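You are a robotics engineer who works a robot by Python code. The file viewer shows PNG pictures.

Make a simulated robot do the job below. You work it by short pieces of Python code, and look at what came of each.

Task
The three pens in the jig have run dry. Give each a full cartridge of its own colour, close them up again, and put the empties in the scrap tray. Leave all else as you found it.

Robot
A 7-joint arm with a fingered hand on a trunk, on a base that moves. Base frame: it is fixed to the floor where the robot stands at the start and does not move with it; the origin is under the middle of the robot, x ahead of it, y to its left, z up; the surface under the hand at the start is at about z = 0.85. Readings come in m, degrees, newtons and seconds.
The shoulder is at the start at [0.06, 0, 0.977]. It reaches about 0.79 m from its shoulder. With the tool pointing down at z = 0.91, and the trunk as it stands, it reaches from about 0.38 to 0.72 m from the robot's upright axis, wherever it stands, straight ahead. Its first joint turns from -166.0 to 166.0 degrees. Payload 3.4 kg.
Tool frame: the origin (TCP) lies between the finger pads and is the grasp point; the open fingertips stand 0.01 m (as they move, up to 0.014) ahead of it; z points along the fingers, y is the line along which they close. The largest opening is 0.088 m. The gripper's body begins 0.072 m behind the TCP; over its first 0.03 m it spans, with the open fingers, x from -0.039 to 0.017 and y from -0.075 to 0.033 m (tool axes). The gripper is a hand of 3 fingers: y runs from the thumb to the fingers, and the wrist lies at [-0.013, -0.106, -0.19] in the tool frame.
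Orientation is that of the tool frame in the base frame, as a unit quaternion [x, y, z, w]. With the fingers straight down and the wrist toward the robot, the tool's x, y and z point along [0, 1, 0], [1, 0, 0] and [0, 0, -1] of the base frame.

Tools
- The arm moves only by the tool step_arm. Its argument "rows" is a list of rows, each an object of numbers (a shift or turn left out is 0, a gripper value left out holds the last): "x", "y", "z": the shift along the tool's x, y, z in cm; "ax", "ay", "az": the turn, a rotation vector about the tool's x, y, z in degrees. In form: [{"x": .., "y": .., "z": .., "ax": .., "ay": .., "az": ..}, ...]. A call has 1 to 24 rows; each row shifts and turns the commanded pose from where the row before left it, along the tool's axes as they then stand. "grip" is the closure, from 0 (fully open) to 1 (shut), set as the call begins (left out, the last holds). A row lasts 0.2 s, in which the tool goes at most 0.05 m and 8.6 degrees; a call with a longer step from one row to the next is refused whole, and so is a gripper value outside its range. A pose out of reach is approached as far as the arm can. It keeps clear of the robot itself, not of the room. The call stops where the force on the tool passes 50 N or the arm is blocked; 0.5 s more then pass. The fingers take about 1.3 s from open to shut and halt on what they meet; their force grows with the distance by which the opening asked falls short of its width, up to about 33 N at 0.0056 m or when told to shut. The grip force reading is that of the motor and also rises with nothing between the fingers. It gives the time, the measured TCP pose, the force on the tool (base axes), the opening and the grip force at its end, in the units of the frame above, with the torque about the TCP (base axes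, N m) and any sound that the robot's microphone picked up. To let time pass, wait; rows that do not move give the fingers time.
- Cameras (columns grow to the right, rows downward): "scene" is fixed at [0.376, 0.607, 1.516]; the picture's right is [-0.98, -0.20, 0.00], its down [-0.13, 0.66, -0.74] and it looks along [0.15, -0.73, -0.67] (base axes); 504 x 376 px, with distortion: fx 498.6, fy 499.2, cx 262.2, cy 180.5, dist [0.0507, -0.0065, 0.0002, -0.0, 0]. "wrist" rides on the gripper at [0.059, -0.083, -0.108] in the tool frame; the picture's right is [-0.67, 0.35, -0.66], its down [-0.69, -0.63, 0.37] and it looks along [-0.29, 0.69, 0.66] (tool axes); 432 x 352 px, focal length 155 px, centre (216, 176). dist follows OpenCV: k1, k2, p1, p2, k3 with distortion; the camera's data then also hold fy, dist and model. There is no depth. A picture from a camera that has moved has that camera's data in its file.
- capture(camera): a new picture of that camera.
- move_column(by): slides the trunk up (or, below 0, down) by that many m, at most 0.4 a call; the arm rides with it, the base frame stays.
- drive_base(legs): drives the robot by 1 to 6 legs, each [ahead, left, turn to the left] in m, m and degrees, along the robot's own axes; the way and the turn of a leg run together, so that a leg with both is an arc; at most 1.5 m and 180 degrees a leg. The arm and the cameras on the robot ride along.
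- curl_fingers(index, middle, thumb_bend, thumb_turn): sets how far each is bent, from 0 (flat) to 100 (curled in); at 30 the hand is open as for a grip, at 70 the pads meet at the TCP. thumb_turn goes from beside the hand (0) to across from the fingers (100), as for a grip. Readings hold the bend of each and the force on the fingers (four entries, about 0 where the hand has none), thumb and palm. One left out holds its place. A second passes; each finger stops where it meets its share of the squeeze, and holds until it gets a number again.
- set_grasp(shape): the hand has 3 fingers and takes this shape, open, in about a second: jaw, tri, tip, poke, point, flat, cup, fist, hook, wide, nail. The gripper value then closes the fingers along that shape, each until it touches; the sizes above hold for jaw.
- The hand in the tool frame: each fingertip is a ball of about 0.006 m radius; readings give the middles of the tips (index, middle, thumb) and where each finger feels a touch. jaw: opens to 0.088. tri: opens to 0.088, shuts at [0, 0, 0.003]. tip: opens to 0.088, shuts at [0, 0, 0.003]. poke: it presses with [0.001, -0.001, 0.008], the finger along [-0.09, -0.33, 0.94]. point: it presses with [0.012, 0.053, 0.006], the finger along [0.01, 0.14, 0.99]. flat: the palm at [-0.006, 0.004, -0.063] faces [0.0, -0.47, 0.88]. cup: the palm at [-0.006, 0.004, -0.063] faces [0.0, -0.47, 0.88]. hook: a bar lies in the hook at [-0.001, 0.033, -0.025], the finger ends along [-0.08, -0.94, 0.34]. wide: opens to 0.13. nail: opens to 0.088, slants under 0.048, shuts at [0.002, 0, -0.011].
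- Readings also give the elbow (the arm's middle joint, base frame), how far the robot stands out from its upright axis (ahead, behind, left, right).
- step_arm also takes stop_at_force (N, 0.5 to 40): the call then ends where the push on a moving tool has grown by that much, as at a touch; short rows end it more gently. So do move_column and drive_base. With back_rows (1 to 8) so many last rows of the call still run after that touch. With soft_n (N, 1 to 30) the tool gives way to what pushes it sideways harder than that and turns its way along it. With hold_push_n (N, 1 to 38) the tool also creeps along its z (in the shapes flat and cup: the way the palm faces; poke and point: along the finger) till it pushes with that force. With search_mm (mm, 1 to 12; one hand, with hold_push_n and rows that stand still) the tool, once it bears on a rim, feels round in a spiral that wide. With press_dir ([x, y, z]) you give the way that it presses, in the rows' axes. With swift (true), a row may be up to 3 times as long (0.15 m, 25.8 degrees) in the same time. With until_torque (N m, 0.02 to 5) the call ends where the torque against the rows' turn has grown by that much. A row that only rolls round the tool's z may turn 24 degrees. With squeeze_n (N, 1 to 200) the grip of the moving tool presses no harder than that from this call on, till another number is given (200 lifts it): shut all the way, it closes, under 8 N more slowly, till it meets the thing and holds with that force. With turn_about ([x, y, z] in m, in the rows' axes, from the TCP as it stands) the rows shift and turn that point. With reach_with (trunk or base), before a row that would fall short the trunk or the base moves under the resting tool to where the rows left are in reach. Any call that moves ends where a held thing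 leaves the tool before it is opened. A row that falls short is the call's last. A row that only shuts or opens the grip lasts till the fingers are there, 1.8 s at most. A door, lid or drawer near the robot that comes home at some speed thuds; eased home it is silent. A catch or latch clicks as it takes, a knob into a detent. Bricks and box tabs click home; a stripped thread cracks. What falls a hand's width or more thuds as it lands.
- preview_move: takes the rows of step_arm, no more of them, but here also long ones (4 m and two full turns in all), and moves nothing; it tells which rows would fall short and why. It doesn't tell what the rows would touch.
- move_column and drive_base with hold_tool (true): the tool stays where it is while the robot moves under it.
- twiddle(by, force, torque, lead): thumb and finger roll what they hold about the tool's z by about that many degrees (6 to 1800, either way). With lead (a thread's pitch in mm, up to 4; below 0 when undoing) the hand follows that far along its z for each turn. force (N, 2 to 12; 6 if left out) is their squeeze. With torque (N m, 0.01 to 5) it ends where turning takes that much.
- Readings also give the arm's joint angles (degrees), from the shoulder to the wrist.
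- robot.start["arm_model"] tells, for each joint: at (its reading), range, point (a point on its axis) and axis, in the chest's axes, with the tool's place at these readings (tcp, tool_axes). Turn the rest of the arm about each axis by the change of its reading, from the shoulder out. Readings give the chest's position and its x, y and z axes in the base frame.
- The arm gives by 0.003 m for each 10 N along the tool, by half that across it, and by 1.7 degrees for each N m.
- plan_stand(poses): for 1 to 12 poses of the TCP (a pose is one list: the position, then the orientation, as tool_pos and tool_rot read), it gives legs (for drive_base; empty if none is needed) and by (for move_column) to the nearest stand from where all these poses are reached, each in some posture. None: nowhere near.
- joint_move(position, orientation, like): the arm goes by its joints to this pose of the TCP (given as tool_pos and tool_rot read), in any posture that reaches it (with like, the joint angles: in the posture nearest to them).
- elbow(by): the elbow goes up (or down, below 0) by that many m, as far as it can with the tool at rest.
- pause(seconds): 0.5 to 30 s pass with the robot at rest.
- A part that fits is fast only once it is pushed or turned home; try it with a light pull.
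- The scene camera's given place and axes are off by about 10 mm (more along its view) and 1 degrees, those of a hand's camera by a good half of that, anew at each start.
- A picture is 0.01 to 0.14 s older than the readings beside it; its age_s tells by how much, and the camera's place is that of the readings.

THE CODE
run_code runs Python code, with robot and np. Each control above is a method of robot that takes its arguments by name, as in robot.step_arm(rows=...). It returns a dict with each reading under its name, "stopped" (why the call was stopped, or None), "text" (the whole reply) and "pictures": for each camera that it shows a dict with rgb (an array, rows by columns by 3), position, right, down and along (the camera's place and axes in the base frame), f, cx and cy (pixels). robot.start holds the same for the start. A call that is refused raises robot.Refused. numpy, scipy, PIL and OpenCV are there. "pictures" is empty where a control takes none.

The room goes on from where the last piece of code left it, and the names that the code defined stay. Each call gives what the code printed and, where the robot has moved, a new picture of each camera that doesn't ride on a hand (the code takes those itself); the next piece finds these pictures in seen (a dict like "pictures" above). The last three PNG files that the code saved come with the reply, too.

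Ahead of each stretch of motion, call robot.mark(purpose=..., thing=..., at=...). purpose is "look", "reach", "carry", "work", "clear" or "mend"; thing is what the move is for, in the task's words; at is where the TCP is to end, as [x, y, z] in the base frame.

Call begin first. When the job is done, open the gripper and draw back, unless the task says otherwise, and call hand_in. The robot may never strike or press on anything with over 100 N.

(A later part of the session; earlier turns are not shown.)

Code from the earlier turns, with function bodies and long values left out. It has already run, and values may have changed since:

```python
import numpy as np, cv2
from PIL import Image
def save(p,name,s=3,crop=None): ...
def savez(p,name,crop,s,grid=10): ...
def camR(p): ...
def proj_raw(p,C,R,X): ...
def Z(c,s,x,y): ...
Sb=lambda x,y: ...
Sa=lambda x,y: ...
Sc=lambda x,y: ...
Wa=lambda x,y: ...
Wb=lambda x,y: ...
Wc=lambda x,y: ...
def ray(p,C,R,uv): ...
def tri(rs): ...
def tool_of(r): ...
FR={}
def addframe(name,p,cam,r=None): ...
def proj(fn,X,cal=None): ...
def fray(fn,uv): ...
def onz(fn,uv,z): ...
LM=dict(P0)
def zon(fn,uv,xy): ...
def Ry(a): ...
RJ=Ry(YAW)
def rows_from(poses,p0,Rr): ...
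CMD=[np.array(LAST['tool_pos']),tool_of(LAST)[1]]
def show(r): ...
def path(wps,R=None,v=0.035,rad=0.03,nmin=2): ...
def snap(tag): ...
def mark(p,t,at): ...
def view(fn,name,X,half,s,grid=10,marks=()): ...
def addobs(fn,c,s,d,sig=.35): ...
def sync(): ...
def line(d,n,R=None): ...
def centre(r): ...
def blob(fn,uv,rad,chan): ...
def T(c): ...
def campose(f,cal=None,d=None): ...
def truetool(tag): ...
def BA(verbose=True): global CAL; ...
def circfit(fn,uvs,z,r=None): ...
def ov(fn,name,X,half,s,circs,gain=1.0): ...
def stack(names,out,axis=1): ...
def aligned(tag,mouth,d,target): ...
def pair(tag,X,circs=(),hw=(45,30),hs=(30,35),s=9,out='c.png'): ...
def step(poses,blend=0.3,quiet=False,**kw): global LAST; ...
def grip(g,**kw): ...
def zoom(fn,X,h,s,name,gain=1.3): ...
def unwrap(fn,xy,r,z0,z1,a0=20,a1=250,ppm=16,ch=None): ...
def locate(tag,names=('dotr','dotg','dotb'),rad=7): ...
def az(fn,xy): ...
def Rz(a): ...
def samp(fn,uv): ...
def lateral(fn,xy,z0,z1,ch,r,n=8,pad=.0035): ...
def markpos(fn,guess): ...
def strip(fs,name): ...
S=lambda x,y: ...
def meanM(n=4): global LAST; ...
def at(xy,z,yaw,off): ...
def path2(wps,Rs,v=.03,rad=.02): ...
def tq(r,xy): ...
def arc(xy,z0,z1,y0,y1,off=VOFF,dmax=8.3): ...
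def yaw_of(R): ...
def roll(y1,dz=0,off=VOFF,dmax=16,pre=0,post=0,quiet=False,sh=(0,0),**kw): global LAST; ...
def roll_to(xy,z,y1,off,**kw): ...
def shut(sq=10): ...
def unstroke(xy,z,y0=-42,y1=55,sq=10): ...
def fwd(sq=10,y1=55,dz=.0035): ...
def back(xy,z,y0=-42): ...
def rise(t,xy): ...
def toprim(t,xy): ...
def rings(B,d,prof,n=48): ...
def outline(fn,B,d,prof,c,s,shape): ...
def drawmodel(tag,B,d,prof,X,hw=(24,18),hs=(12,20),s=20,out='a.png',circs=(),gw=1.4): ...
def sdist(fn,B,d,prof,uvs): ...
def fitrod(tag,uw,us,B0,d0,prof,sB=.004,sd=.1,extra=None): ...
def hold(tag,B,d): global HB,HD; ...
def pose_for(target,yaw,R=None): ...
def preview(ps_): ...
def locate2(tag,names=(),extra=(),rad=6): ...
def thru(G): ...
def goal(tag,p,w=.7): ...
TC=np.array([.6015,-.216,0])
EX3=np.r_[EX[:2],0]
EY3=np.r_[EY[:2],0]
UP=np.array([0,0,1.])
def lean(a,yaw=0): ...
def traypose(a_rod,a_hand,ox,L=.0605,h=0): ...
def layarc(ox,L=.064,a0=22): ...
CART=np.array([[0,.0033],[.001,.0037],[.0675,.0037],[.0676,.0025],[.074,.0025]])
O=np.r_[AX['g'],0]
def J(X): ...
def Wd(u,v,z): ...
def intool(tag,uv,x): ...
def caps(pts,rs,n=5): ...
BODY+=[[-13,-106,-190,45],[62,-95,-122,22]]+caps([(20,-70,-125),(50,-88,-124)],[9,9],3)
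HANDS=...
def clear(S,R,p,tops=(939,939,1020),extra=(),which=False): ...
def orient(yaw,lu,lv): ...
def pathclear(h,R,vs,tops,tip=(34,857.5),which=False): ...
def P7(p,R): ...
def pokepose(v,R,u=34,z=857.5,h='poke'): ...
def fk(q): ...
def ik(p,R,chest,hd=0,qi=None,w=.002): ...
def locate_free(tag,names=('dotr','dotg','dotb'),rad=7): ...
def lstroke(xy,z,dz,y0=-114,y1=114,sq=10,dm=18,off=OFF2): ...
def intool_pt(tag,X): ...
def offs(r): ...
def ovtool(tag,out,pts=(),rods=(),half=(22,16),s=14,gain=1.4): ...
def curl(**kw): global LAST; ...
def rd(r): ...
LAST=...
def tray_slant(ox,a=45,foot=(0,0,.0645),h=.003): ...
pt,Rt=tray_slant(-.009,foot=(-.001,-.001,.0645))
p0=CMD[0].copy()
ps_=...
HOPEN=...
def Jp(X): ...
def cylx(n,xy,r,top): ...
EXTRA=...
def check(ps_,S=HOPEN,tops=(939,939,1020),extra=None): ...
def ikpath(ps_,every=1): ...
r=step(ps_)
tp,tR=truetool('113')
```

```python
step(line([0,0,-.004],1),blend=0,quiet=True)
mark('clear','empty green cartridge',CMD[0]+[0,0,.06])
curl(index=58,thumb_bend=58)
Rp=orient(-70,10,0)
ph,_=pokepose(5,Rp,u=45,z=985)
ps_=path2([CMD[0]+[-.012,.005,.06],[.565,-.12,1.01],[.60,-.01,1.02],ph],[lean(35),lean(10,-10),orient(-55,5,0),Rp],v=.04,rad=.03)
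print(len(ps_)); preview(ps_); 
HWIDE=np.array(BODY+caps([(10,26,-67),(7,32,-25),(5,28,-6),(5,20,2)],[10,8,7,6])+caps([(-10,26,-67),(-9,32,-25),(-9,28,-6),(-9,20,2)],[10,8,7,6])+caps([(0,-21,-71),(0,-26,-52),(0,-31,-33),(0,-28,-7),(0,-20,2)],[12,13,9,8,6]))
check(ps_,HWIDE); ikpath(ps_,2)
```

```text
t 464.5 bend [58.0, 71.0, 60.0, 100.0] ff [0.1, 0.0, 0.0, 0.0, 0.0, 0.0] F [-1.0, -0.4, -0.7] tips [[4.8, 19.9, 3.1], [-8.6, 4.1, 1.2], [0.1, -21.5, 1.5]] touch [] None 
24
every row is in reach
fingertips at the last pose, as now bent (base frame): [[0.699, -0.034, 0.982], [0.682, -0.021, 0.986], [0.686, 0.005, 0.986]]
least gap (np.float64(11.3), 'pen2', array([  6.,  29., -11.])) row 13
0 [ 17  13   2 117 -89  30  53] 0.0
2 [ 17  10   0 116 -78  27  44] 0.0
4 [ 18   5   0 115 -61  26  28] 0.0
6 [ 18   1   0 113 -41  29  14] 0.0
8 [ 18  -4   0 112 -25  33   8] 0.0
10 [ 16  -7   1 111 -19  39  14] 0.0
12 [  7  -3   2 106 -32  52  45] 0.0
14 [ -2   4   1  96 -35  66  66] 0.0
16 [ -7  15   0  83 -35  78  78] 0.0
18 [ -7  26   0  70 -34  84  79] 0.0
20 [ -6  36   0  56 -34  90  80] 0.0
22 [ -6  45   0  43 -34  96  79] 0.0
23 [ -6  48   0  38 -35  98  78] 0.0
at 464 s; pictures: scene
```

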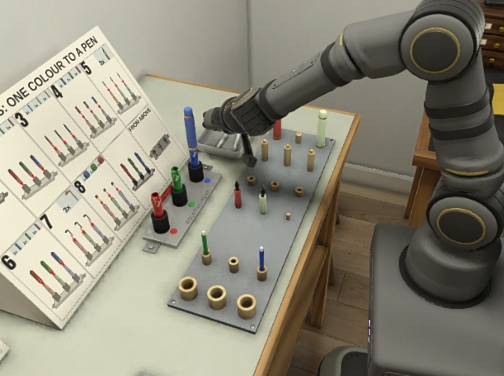

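```python
ps_=path2([CMD[0]+[-.015,.005,.06],[.555,-.12,1.015],[.59,.0,1.025],ph],[lean(35),lean(10,-10),orient(-50,5,0),Rp],v=.04,rad=.03)
check(ps_,HWIDE); rows=rows_from(ps_,*CMD); print(max(np.linalg.norm([q['ax'],q['ay'],q['az']]) for q in rows))
mark('mend','full red cartridge (push it out of the gap)',pokepose(-62,Rp)[0])
step(ps_)
LAST=robot.set_grasp(shape='poke'); rd(LAST)
snap('114'); save(FR['w114']['p'],'b.png',2.5); view('s114','a.png',truetool('114')[0]+[0,0,.02],(75,65),7)
```

```text
least gap (np.float64(18.8), 'redsec', array([  62.,  -95., -122.])) row 0
8.053707091848672
t 469.3 pos [ 0.6907 -0.0155  0.9873] cmd [ 0.6907 -0.0155  0.9876] rot [ -4.8   9.7 -69.5] F [0.2, -0.6, 0.1] M [0.01, -0.02, 0.0] gap 0.0258 gf 0.0 ff [0.0, 0.0, 0.0, 0.1, 0.0, 0.0] stopped None {}
t 470.9 bend [70.0, 90.0, 100.0, 90.0] ff [0.1, 0.0, 0.1, 0.1, 0.0, 0.1] F [-0.3, -0.4, 0.3] tips [[1.7, 1.9, 2.3], [-7.2, -3.1, -34.9], [11.3, 2.2, -30.8]] touch [] None 
a.png s114 (69, 68, 219, 198) 7
at 471 s; pictures: scene, b.png, a.png
```

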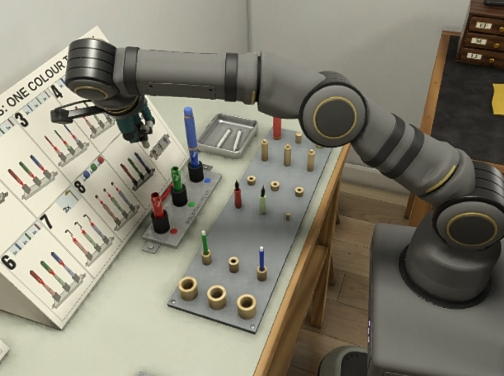

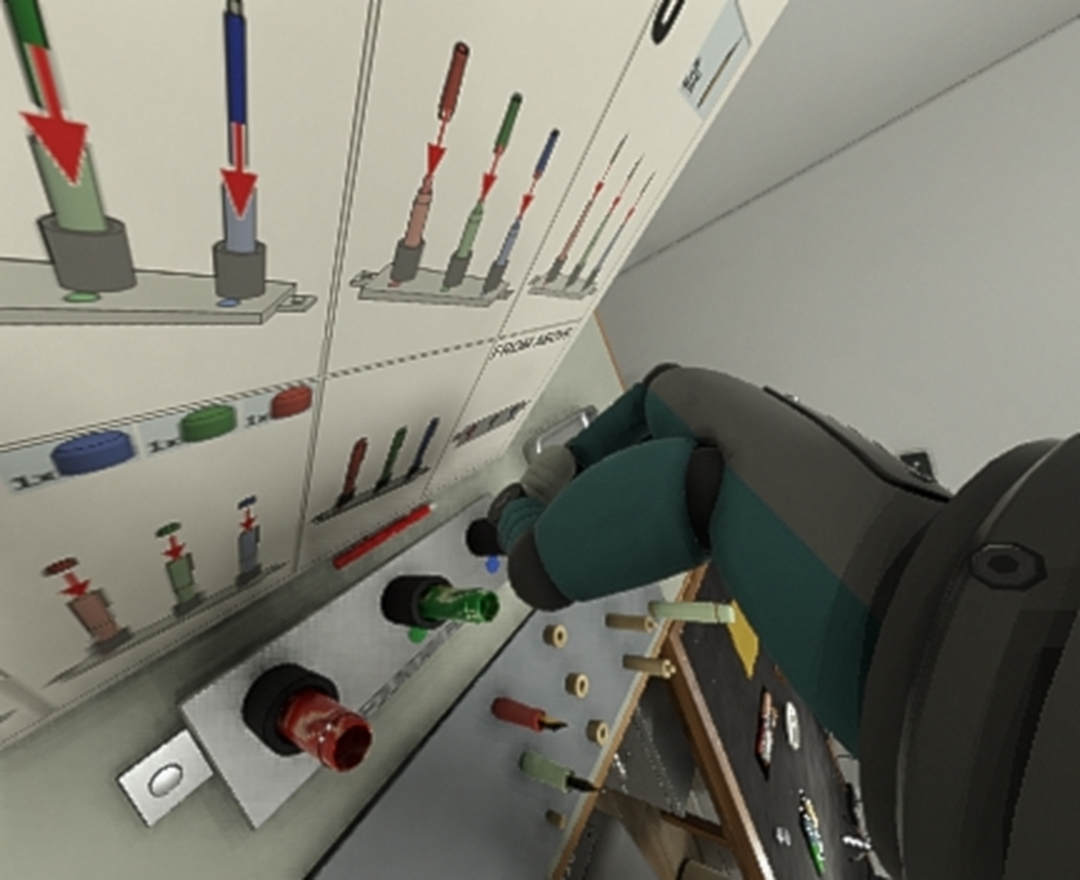

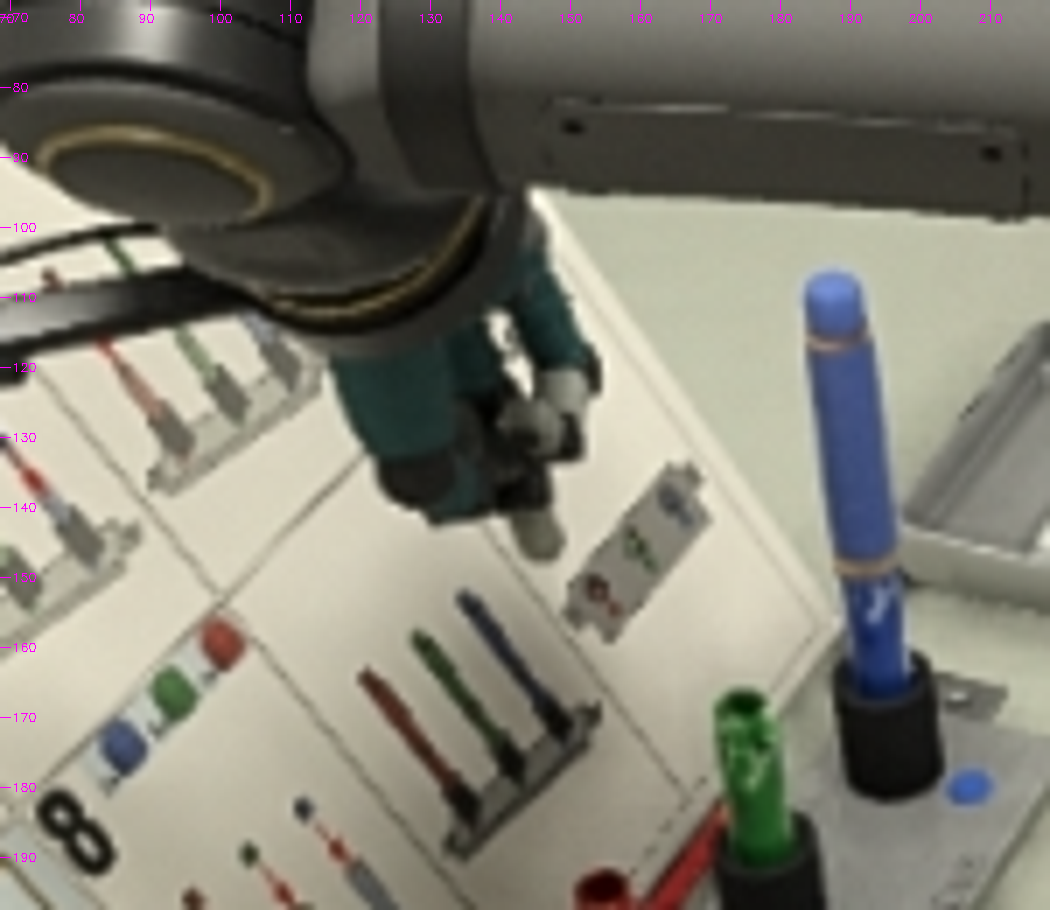

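```python
tp,tR=truetool('114')
for n,uw,us in[('th MCP',(217,227),(128.3,137.5)),('th IP',(203,201),(139,136.6))]:
    X,e=tri([fray('w114',uw),fray('s114',us)]); print(n,np.round(tR.T@(X-tp)*1000,1),np.round(np.array(e)*1000,1))
def drawhand(fn,tp,tR,S,crop,s,out):
    savez(FR[fn]['p'],out,crop,s,10); a=np.array(Image.open(out)); m=np.zeros(a.shape[:2],np.uint8); C=campose(FR[fn])[0]
    for x in S:
        P=tp+tR@x[:3]/1000; uv=proj(fn,P)[0]; rr=x[3]/1000/np.linalg.norm(P-C)*FR[fn]['p']['f']*1.04
        cv2.circle(m,tuple(((uv-crop[:2]+.5)*s).astype(int).tolist()),int(rr*s),1,-1)
    for ct in cv2.findContours(m,cv2.RETR_LIST,cv2.CHAIN_APPROX_NONE)[0]:
        for q in ct[::6,0]: cv2.circle(a,(int(q[0]),int(q[1])),1,(0,255,255),-1)
    Image.fromarray(a).save(out)
THP=caps([(0,-21,-71),(0,-27,-54),(2,-32,-34),(7,-11,-20),(11,2,-31)],[12,13,9,7.5,6.5])
MIDP=caps([(-10,26,-67),(-9,28,-21),(-8,8,-17),(-7,-3,-35)],[10,8,7,6.5])
HANDS['poke']=(np.array(BODY+MIDP+THP+caps([(10,26,-67),(5,14,-26),(2.5,6,-9),(1.7,1.9,2.3)],[10,8,7,6])),np.array([1.7,1.9,2.3]))
drawhand('s114',tp,tR,HANDS['poke'][0],np.array([35,35,175,160]),8,'a.png')
vs=np.arange(-62,130,8)
res=[(pathclear('poke',orient(y,lu,lv),vs,(939,939,1020),tip=(33.5,857.5)),y,lu,lv) for y in range(-90,-54,5) for lu in range(0,19,2) for lv in (-20,-10,0,10)]
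res.sort(reverse=True)
for x in res[:8]: print(x[1:],pathclear('poke',orient(*x[1:]),vs,(939,939,1020),tip=(33.5,857.5),which=True))
```

```text
th MCP [  9.9 -32.9 -38.6] [1.9 1.9]
th IP [  9.7  -0.  -11.6] [3.6 3.6]
(-75, 6, 0) (np.float64(5.6), 'pen2', array([-13.,  -5., -88.]))
(-70, 8, 0) (np.float64(4.9), 'sock1', array([  2., -32., -34.]))
(-70, 10, 0) (np.float64(4.9), 'board', array([  5.,  14., -26.]))
(-70, 6, 0) (np.float64(3.6), 'sock1', array([  2., -31., -39.]))
(-65, 10, 0) (np.float64(3.5), 'sock1', array([  2., -32., -34.]))
(-65, 12, 10) (np.float64(3.5), 'board', array([  62.,  -95., -122.]))
(-65, 12, 0) (np.float64(3.1), 'board', array([  5.,  14., -26.]))
(-65, 10, 10) (np.float64(2.9), 'sock0', array([  2., -31., -39.]))
at 471 s; pictures: a.png
```

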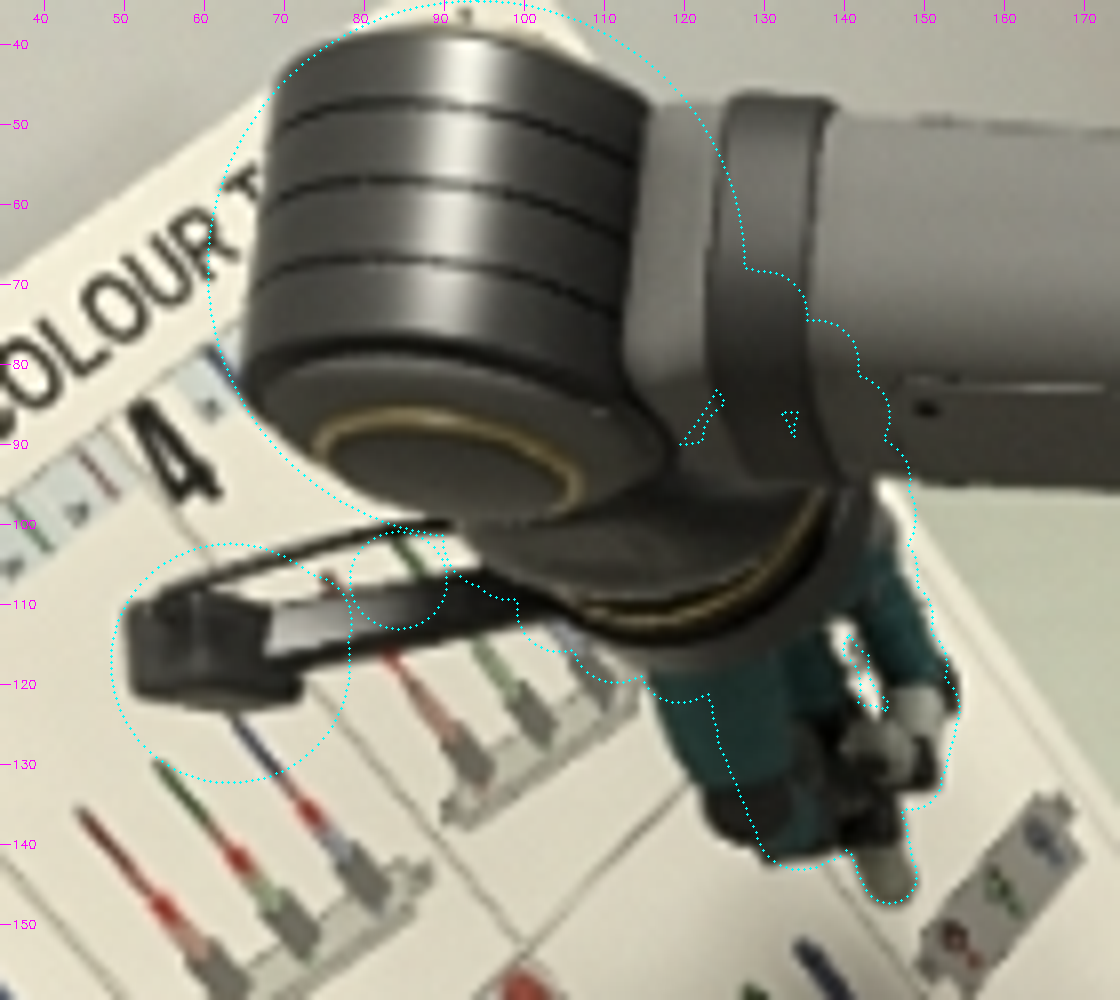

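```python
THP=caps([(2,-21,-71),(5,-27,-54),(9,-32,-35),(12,-10,-19),(11,2,-31)],[12,13,9,7.5,6.5])
HANDS['poke']=(np.array(BODY+MIDP+THP+caps([(10,26,-67),(5,14,-26),(2.5,6,-9),(1.7,1.9,2.3)],[10,8,7,6])),np.array([1.7,1.9,2.3]))
Spk=HANDS['poke'][0]; Spk=Spk[np.linalg.norm(Spk[:,:3]-HANDS['poke'][1],axis=1)>14]
res=[(pathclear('poke',orient(y,lu,lv),vs,(939,939,1020),tip=(35,857.5)),y,lu,lv) for y in range(-80,-54,5) for lu in range(0,15,2) for lv in (-10,0,10)]
res.sort(reverse=True)
for x in res[:5]: print(x[1:],pathclear('poke',orient(*x[1:]),vs,(939,939,1020),tip=(35,857.5),which=True))
Rp=orient(-70,6,0)
ps_=path([pokepose(-45,Rp,44,915)[0],pokepose(-65,Rp,38,885)[0],pokepose(-65,Rp,35.5,868)[0]],Rp,v=.025,rad=.012)
check(ps_,Spk); preview(ps_); print(np.round([Jp(p) for p,_ in ps_]))
```

```text
(-70, 6, 0) (np.float64(4.9), 'board', array([ 12., -10., -19.]))
(-65, 6, 0) (np.float64(4.5), 'board', array([  3.,   8., -13.]))
(-70, 8, 0) (np.float64(4.1), 'board', array([ 12., -10., -19.]))
(-75, 4, 0) (np.float64(4.1), 'pen2', array([-13.,  -5., -88.]))
(-65, 8, 0) (np.float64(3.8), 'board', array([  5.,  14., -26.]))
least gap (np.float64(5.5), 'pen2', array([-13., -11., -91.])) row 7
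every row is in reach
fingertips at the last pose, as now bent (base frame): [[0.671, -0.084, 0.867], [0.665, -0.081, 0.905], [0.684, -0.081, 0.898]]
[[ 44.   0. 980.]
 [ 43.  -9. 967.]
 [ 43. -21. 950.]
 [ 42. -34. 931.]
 [ 41. -48. 912.]
 [ 37. -59. 894.]
 [ 35. -64. 879.]
 [ 34. -64. 871.]]
at 471 s; pictures: scene
```

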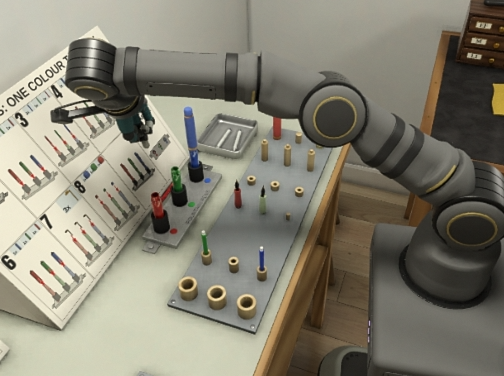

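```python
Rp=orient(-70,7,0)
ps_=path([pokepose(-45,Rp,44,915)[0],pokepose(-65,Rp,38,885)[0],pokepose(-65,Rp,35.5,868)[0]],Rp,v=.018,rad=.012)
r=step(ps_,stop_at_force=3,blend=0); rd(r)
snap('115'); tp,tR=truetool('115'); print('tip',J(tp+tR@np.array(r['fingertips'][0])))
save(FR['w115']['p'],'b.png',3,(60,100,400,352))
pair('115',Wd(.036,-.05,.86),[(Wd(.038,-.0465,.8537),.0037),(Wd(.038,.0214,.8537),.0037)],hw=(45,35),hs=(30,35),s=9,out='a.png')
```

```text
t 476.9 pos [ 0.6697 -0.0817  0.8692] cmd [ 0.6694 -0.0822  0.8706] rot [ -3.3   7.1 -70. ] F [-0.9, 0.7, -0.2] M [0.03, 0.03, 0.03] gap 0.0001 gf 0.0 ff [0.0, 0.1, 0.0, 0.0, 0.0, 0.0] stopped None {}
t 476.9 bend [71.0, 93.0, 100.0, 100.0] ff [0.0, 0.1, 0.0, 0.0, 0.0, 0.0] F [-0.9, 0.7, -0.2] tips [[2.1, 1.7, 2.1], [-7.2, -2.6, -40.3], [5.5, -3.1, -35.1]] touch [] None 
tip [ 36.  -64.2 866.8]
c1.png w115 (143, 181, 233, 251) 9
c2.png s115 (144, 144, 204, 214) 9
at 477 s; pictures: scene, b.png, a.png
```

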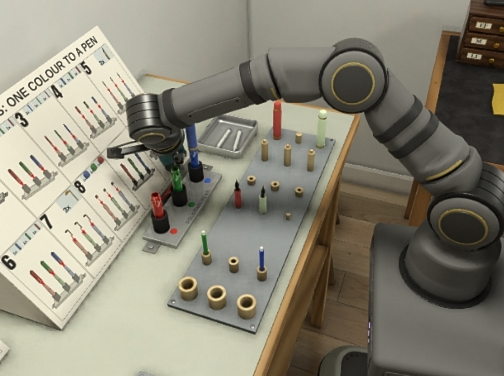

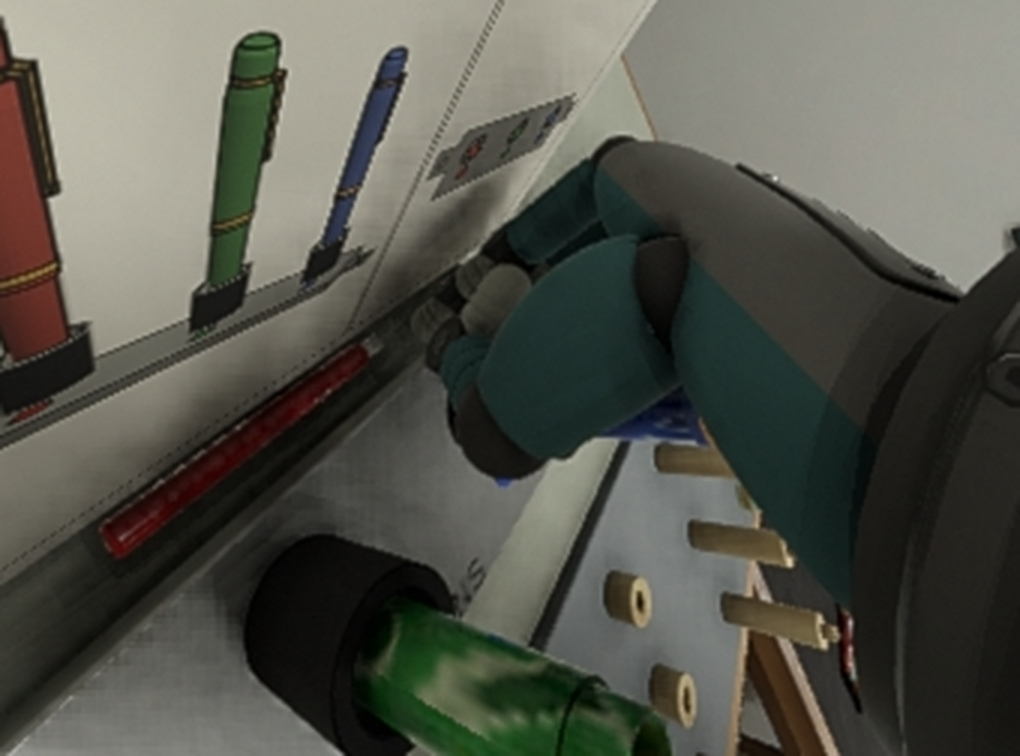

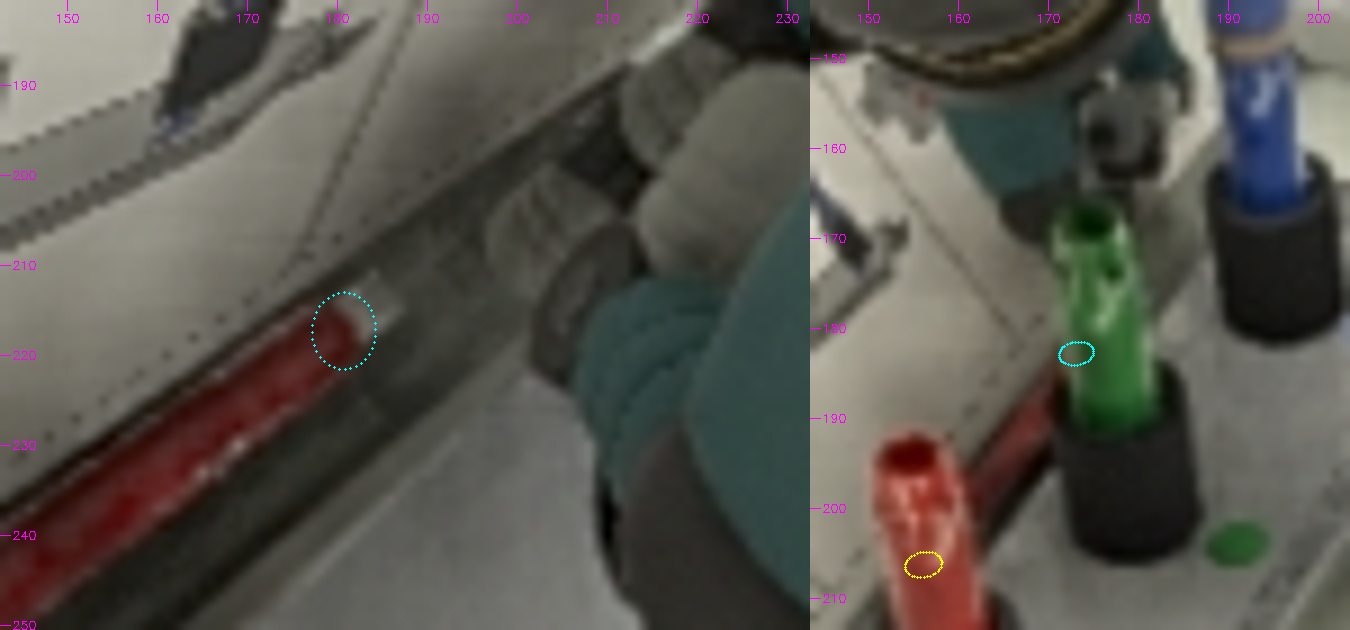

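```python
mark('mend','full red cartridge (push it out of the gap)',pokepose(119,Rp,35,858)[0])
ps_=[pokepose(v,Rp,u,z) for v,u,z in[(-65,35,864),(-64.5,34.7,860),(-62,34.7,858)]+[(v,34.7,858) for v in np.arange(-57,-9,5)]]
r=step(ps_,stop_at_force=3.5,blend=0); rd(r)
snap('116'); tp,tR=truetool('116'); print('tip',J(tp+tR@np.array(r['fingertips'][0])))
save(FR['w116']['p'],'b.png',3,(60,100,400,352))
```

```text
t 480.2 pos [ 0.6773 -0.0298  0.8599] cmd [ 0.6772 -0.0297  0.8606] rot [ -3.3   7.1 -70.1] F [0.4, -0.1, -0.3] M [-0.02, -0.02, 0.02] gap 0.0001 gf 0.1 ff [0.0, 0.0, 0.0, 0.0, 0.0, 0.0] stopped None {}
t 480.2 bend [72.0, 93.0, 100.0, 100.0] ff [0.0, 0.0, 0.0, 0.0, 0.0, 0.0] F [0.4, -0.1, -0.3] tips [[2.0, -2.7, 1.3], [-7.2, -2.6, -40.3], [5.6, -2.8, -34.5]] touch [] None 
tip [ 33.6  -7.6 858.5]
at 480 s; pictures: scene, b.png
```

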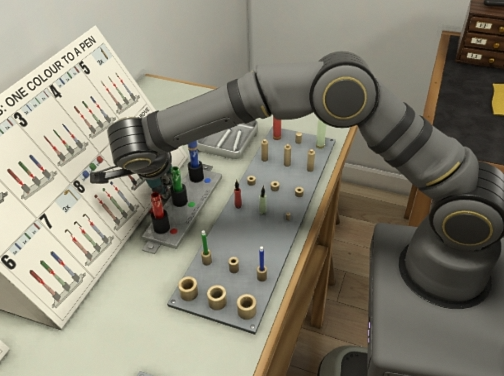

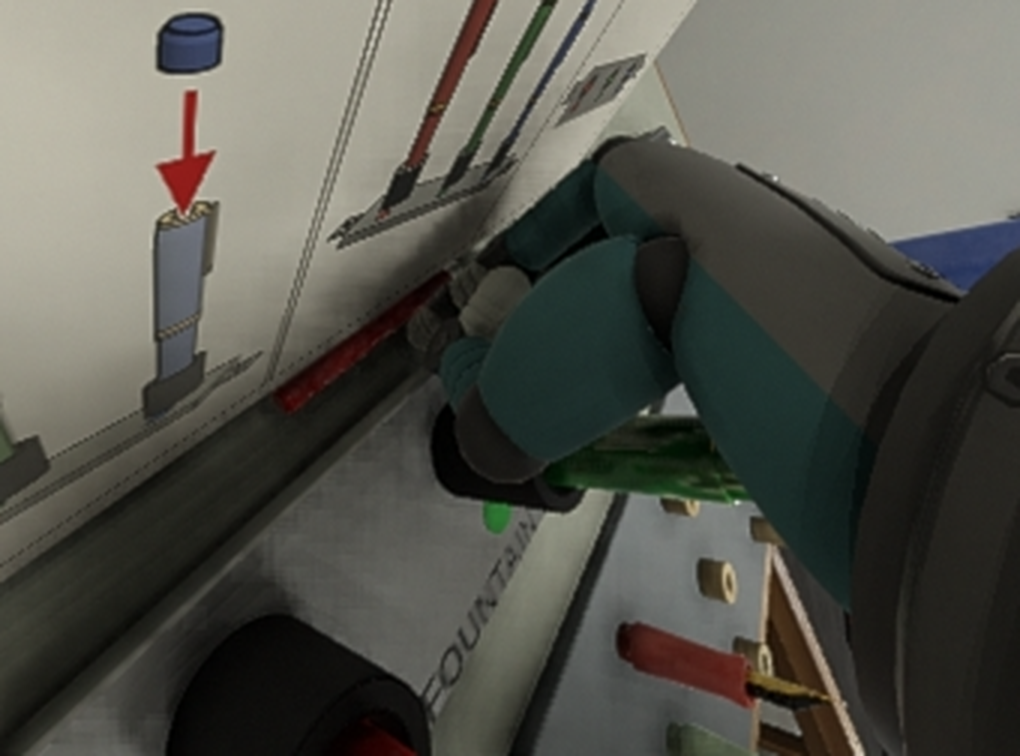

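```python
ovtool('116','a.png',[(np.array(LAST['fingertips'][0])*1000,6)],[],half=(55,36),s=12,gain=1.8)
a=np.array(Image.open('a.png')); tp,tR=truetool('116'); uv=proj('w116',tp+tR@np.array([0,0,.004]))[0]; c=np.array([int(uv[0]-55),int(uv[1]-36)])
for u,z,col in((43,853,(0,255,255)),(22.7,860,(0,255,0)),(38,853.7,(255,0,255))):
    for v in range(-70,80,10):
        m=proj('w116',Wd(u/1000,v/1000,z/1000))[0]; q=tuple(((m-c+.5)*12).astype(int).tolist()); cv2.circle(a,q,2,col,-1)
        if u==22.7: cv2.putText(a,str(v),(q[0]+4,q[1]+14),0,.45,col,1)
Image.fromarray(a).save('a.png')
view('s116','b.png',Wd(.03,0,.86),(40,40),10)
```

```text
a.png w116 (147, 174, 257, 246) 12
b.png s116 (125, 157, 205, 237) 10
at 480 s; pictures: a.png, b.png
```

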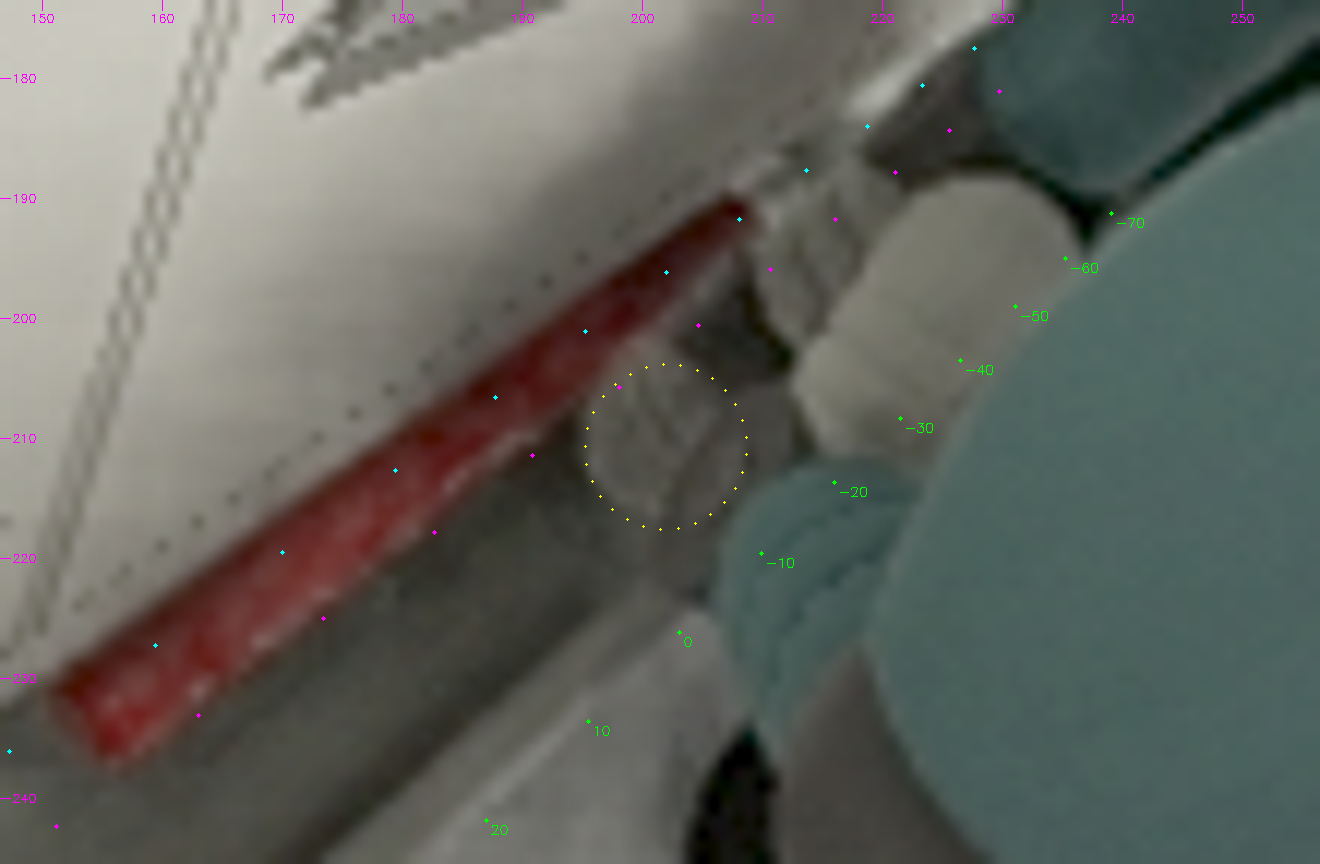

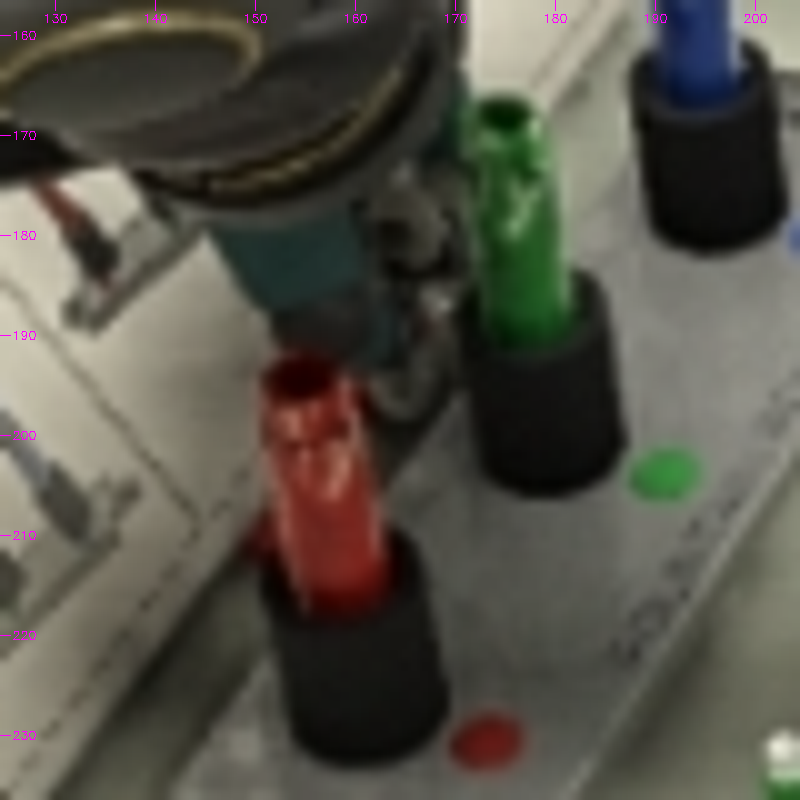

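```python
def tippose(v,u,z,R,t=None):
    t=np.array(LAST['fingertips'][0]) if t is None else t
    return Wd(u/1000,v/1000,z/1000)-R@t,R
Rp=orient(-70,4,0); t=np.array([.002,-.001,.0018])
ps_=[tippose(v,u,z,orient(-70,l,0),t) for v,u,z,l in[(-14,33.3,858.5,7),(-22,33,858.7,6.5),(-31,33,858.7,6),(-40,33.5,858.7,5.5),(-48,35,858.3,5),(-52,37.5,857.8,4.5),(-52,39,857.2,4)]]
r=step(ps_,stop_at_force=3.5,blend=0); rd(r)
snap('117'); tp,tR=truetool('117'); print('tip',J(tp+tR@np.array(r['fingertips'][0])))
def gutter(tag,out='a.png',half=(55,36),s=12):
    ovtool(tag,out,[(np.array(LAST['fingertips'][0])*1000,6)],[],half=half,s=s,gain=1.8)
    a=np.array(Image.open(out)); tp,tR=truetool(tag); uv=proj('w'+tag,tp+tR@np.array([0,0,.004]))[0]; c=np.array([int(uv[0]-half[0]),int(uv[1]-half[1])])
    for u,z,col in((43,853,(0,255,255)),(22.7,860,(0,255,0))):
        for v in range(-70,230,10):
            X=Wd(u/1000,v/1000,z/1000); C,R=campose(FR['w'+tag])
            if abs(v-J(tp)[1])>90: continue
            m=proj('w'+tag,X)[0]; q=tuple(np.clip((m-c+.5)*s,-9999,9999).astype(int).tolist()); cv2.circle(a,q,2,col,-1)
            if u==22.7: cv2.putText(a,str(v),(q[0]+4,q[1]+14),0,.45,col,1)
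    Image.fromarray(a).save(out)
gutter('117')
```

```text
t 482.4 pos [ 0.6741 -0.0718  0.859 ] cmd [ 0.6751 -0.0728  0.8591] rot [ -2.1   4.3 -69.9] F [0.3, 0.6, -0.9] M [-0.01, 0.01, 0.0] gap 0.0001 gf 0.0 ff [0.0, 0.0, 0.1, 0.0, 0.1, 0.0] stopped None {}
t 482.4 bend [72.0, 93.0, 100.0, 100.0] ff [0.0, 0.0, 0.1, 0.0, 0.1, 0.0] F [0.3, 0.6, -0.9] tips [[2.5, -3.4, 1.5], [-7.2, -2.6, -40.3], [5.6, -2.8, -34.5]] touch [] None 
tip [ 37.6 -48.8 857.4]
a.png w117 (147, 173, 257, 245) 12
at 482 s; pictures: scene, a.png
```

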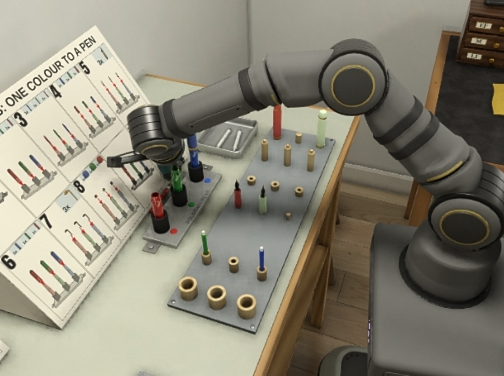

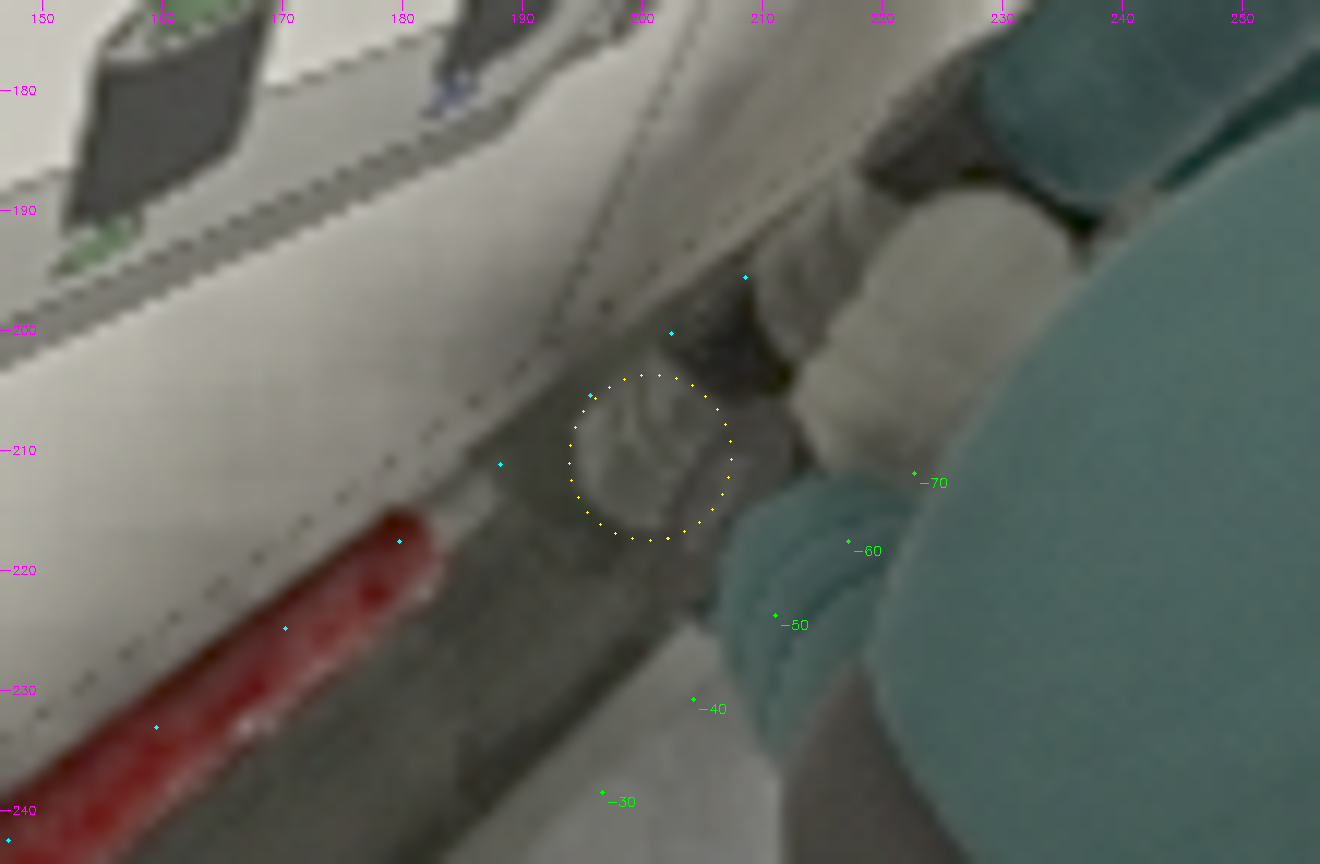

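```python
snap('118'); gutter('118','a.png')
print(LAST['text'])
Image.fromarray(robot.capture(camera='scene')['pictures']['scene']['rgb']).resize((1512,1128),Image.LANCZOS).save('b.png')
Image.fromarray(robot.capture(camera='wrist')['pictures']['wrist']['rgb']).resize((1296,1056),Image.LANCZOS).save('c.png')
```

```text
a.png w118 (147, 173, 257, 245) 12
clock: 482.4
tool_pos: [0.6741, -0.0718, 0.859]
tool_rot: [0.995, 0.093, -0.038, -0.01]
wrist_force: [0.3, 0.6, -0.9]
moment: [-0.01, 0.01, 0.0]
finger_gap: 0.0001
grasp_force: 0.0
shape: poke
bend: [72.0, 93.0, 100.0, 100.0]
finger forces: [0.0, 0.0, 0.1, 0.0, 0.1, 0.0]
fingertips: [[0.0025, -0.0034, 0.0015], [-0.0072, -0.0026, -0.0403], [0.0056, -0.0028, -0.0345]]
joint angles: [14.5, 41.2, 21.2, 76.5, -52.9, 71.9, 100.6]
elbow: [0.3653, -0.0068, 1.1524]
joints allow a turn about the tool's z of: [40.0, -160.0]
trunk travel left (down, up): [-0.451, 0.139]
robot x, y, heading: [0.1118, 0.0324, -0.3]
stands out: [0.631, 0.263, 0.266, 0.266]
chest position: [0.1101, 0.0306, 0.9763]
chest axes: [[1.0, 0.0001, 0.0], [-0.0001, 1.0, -0.0004], [0.0, 0.0004, 1.0]]
at 482 s; pictures: a.png, b.png, c.png
```

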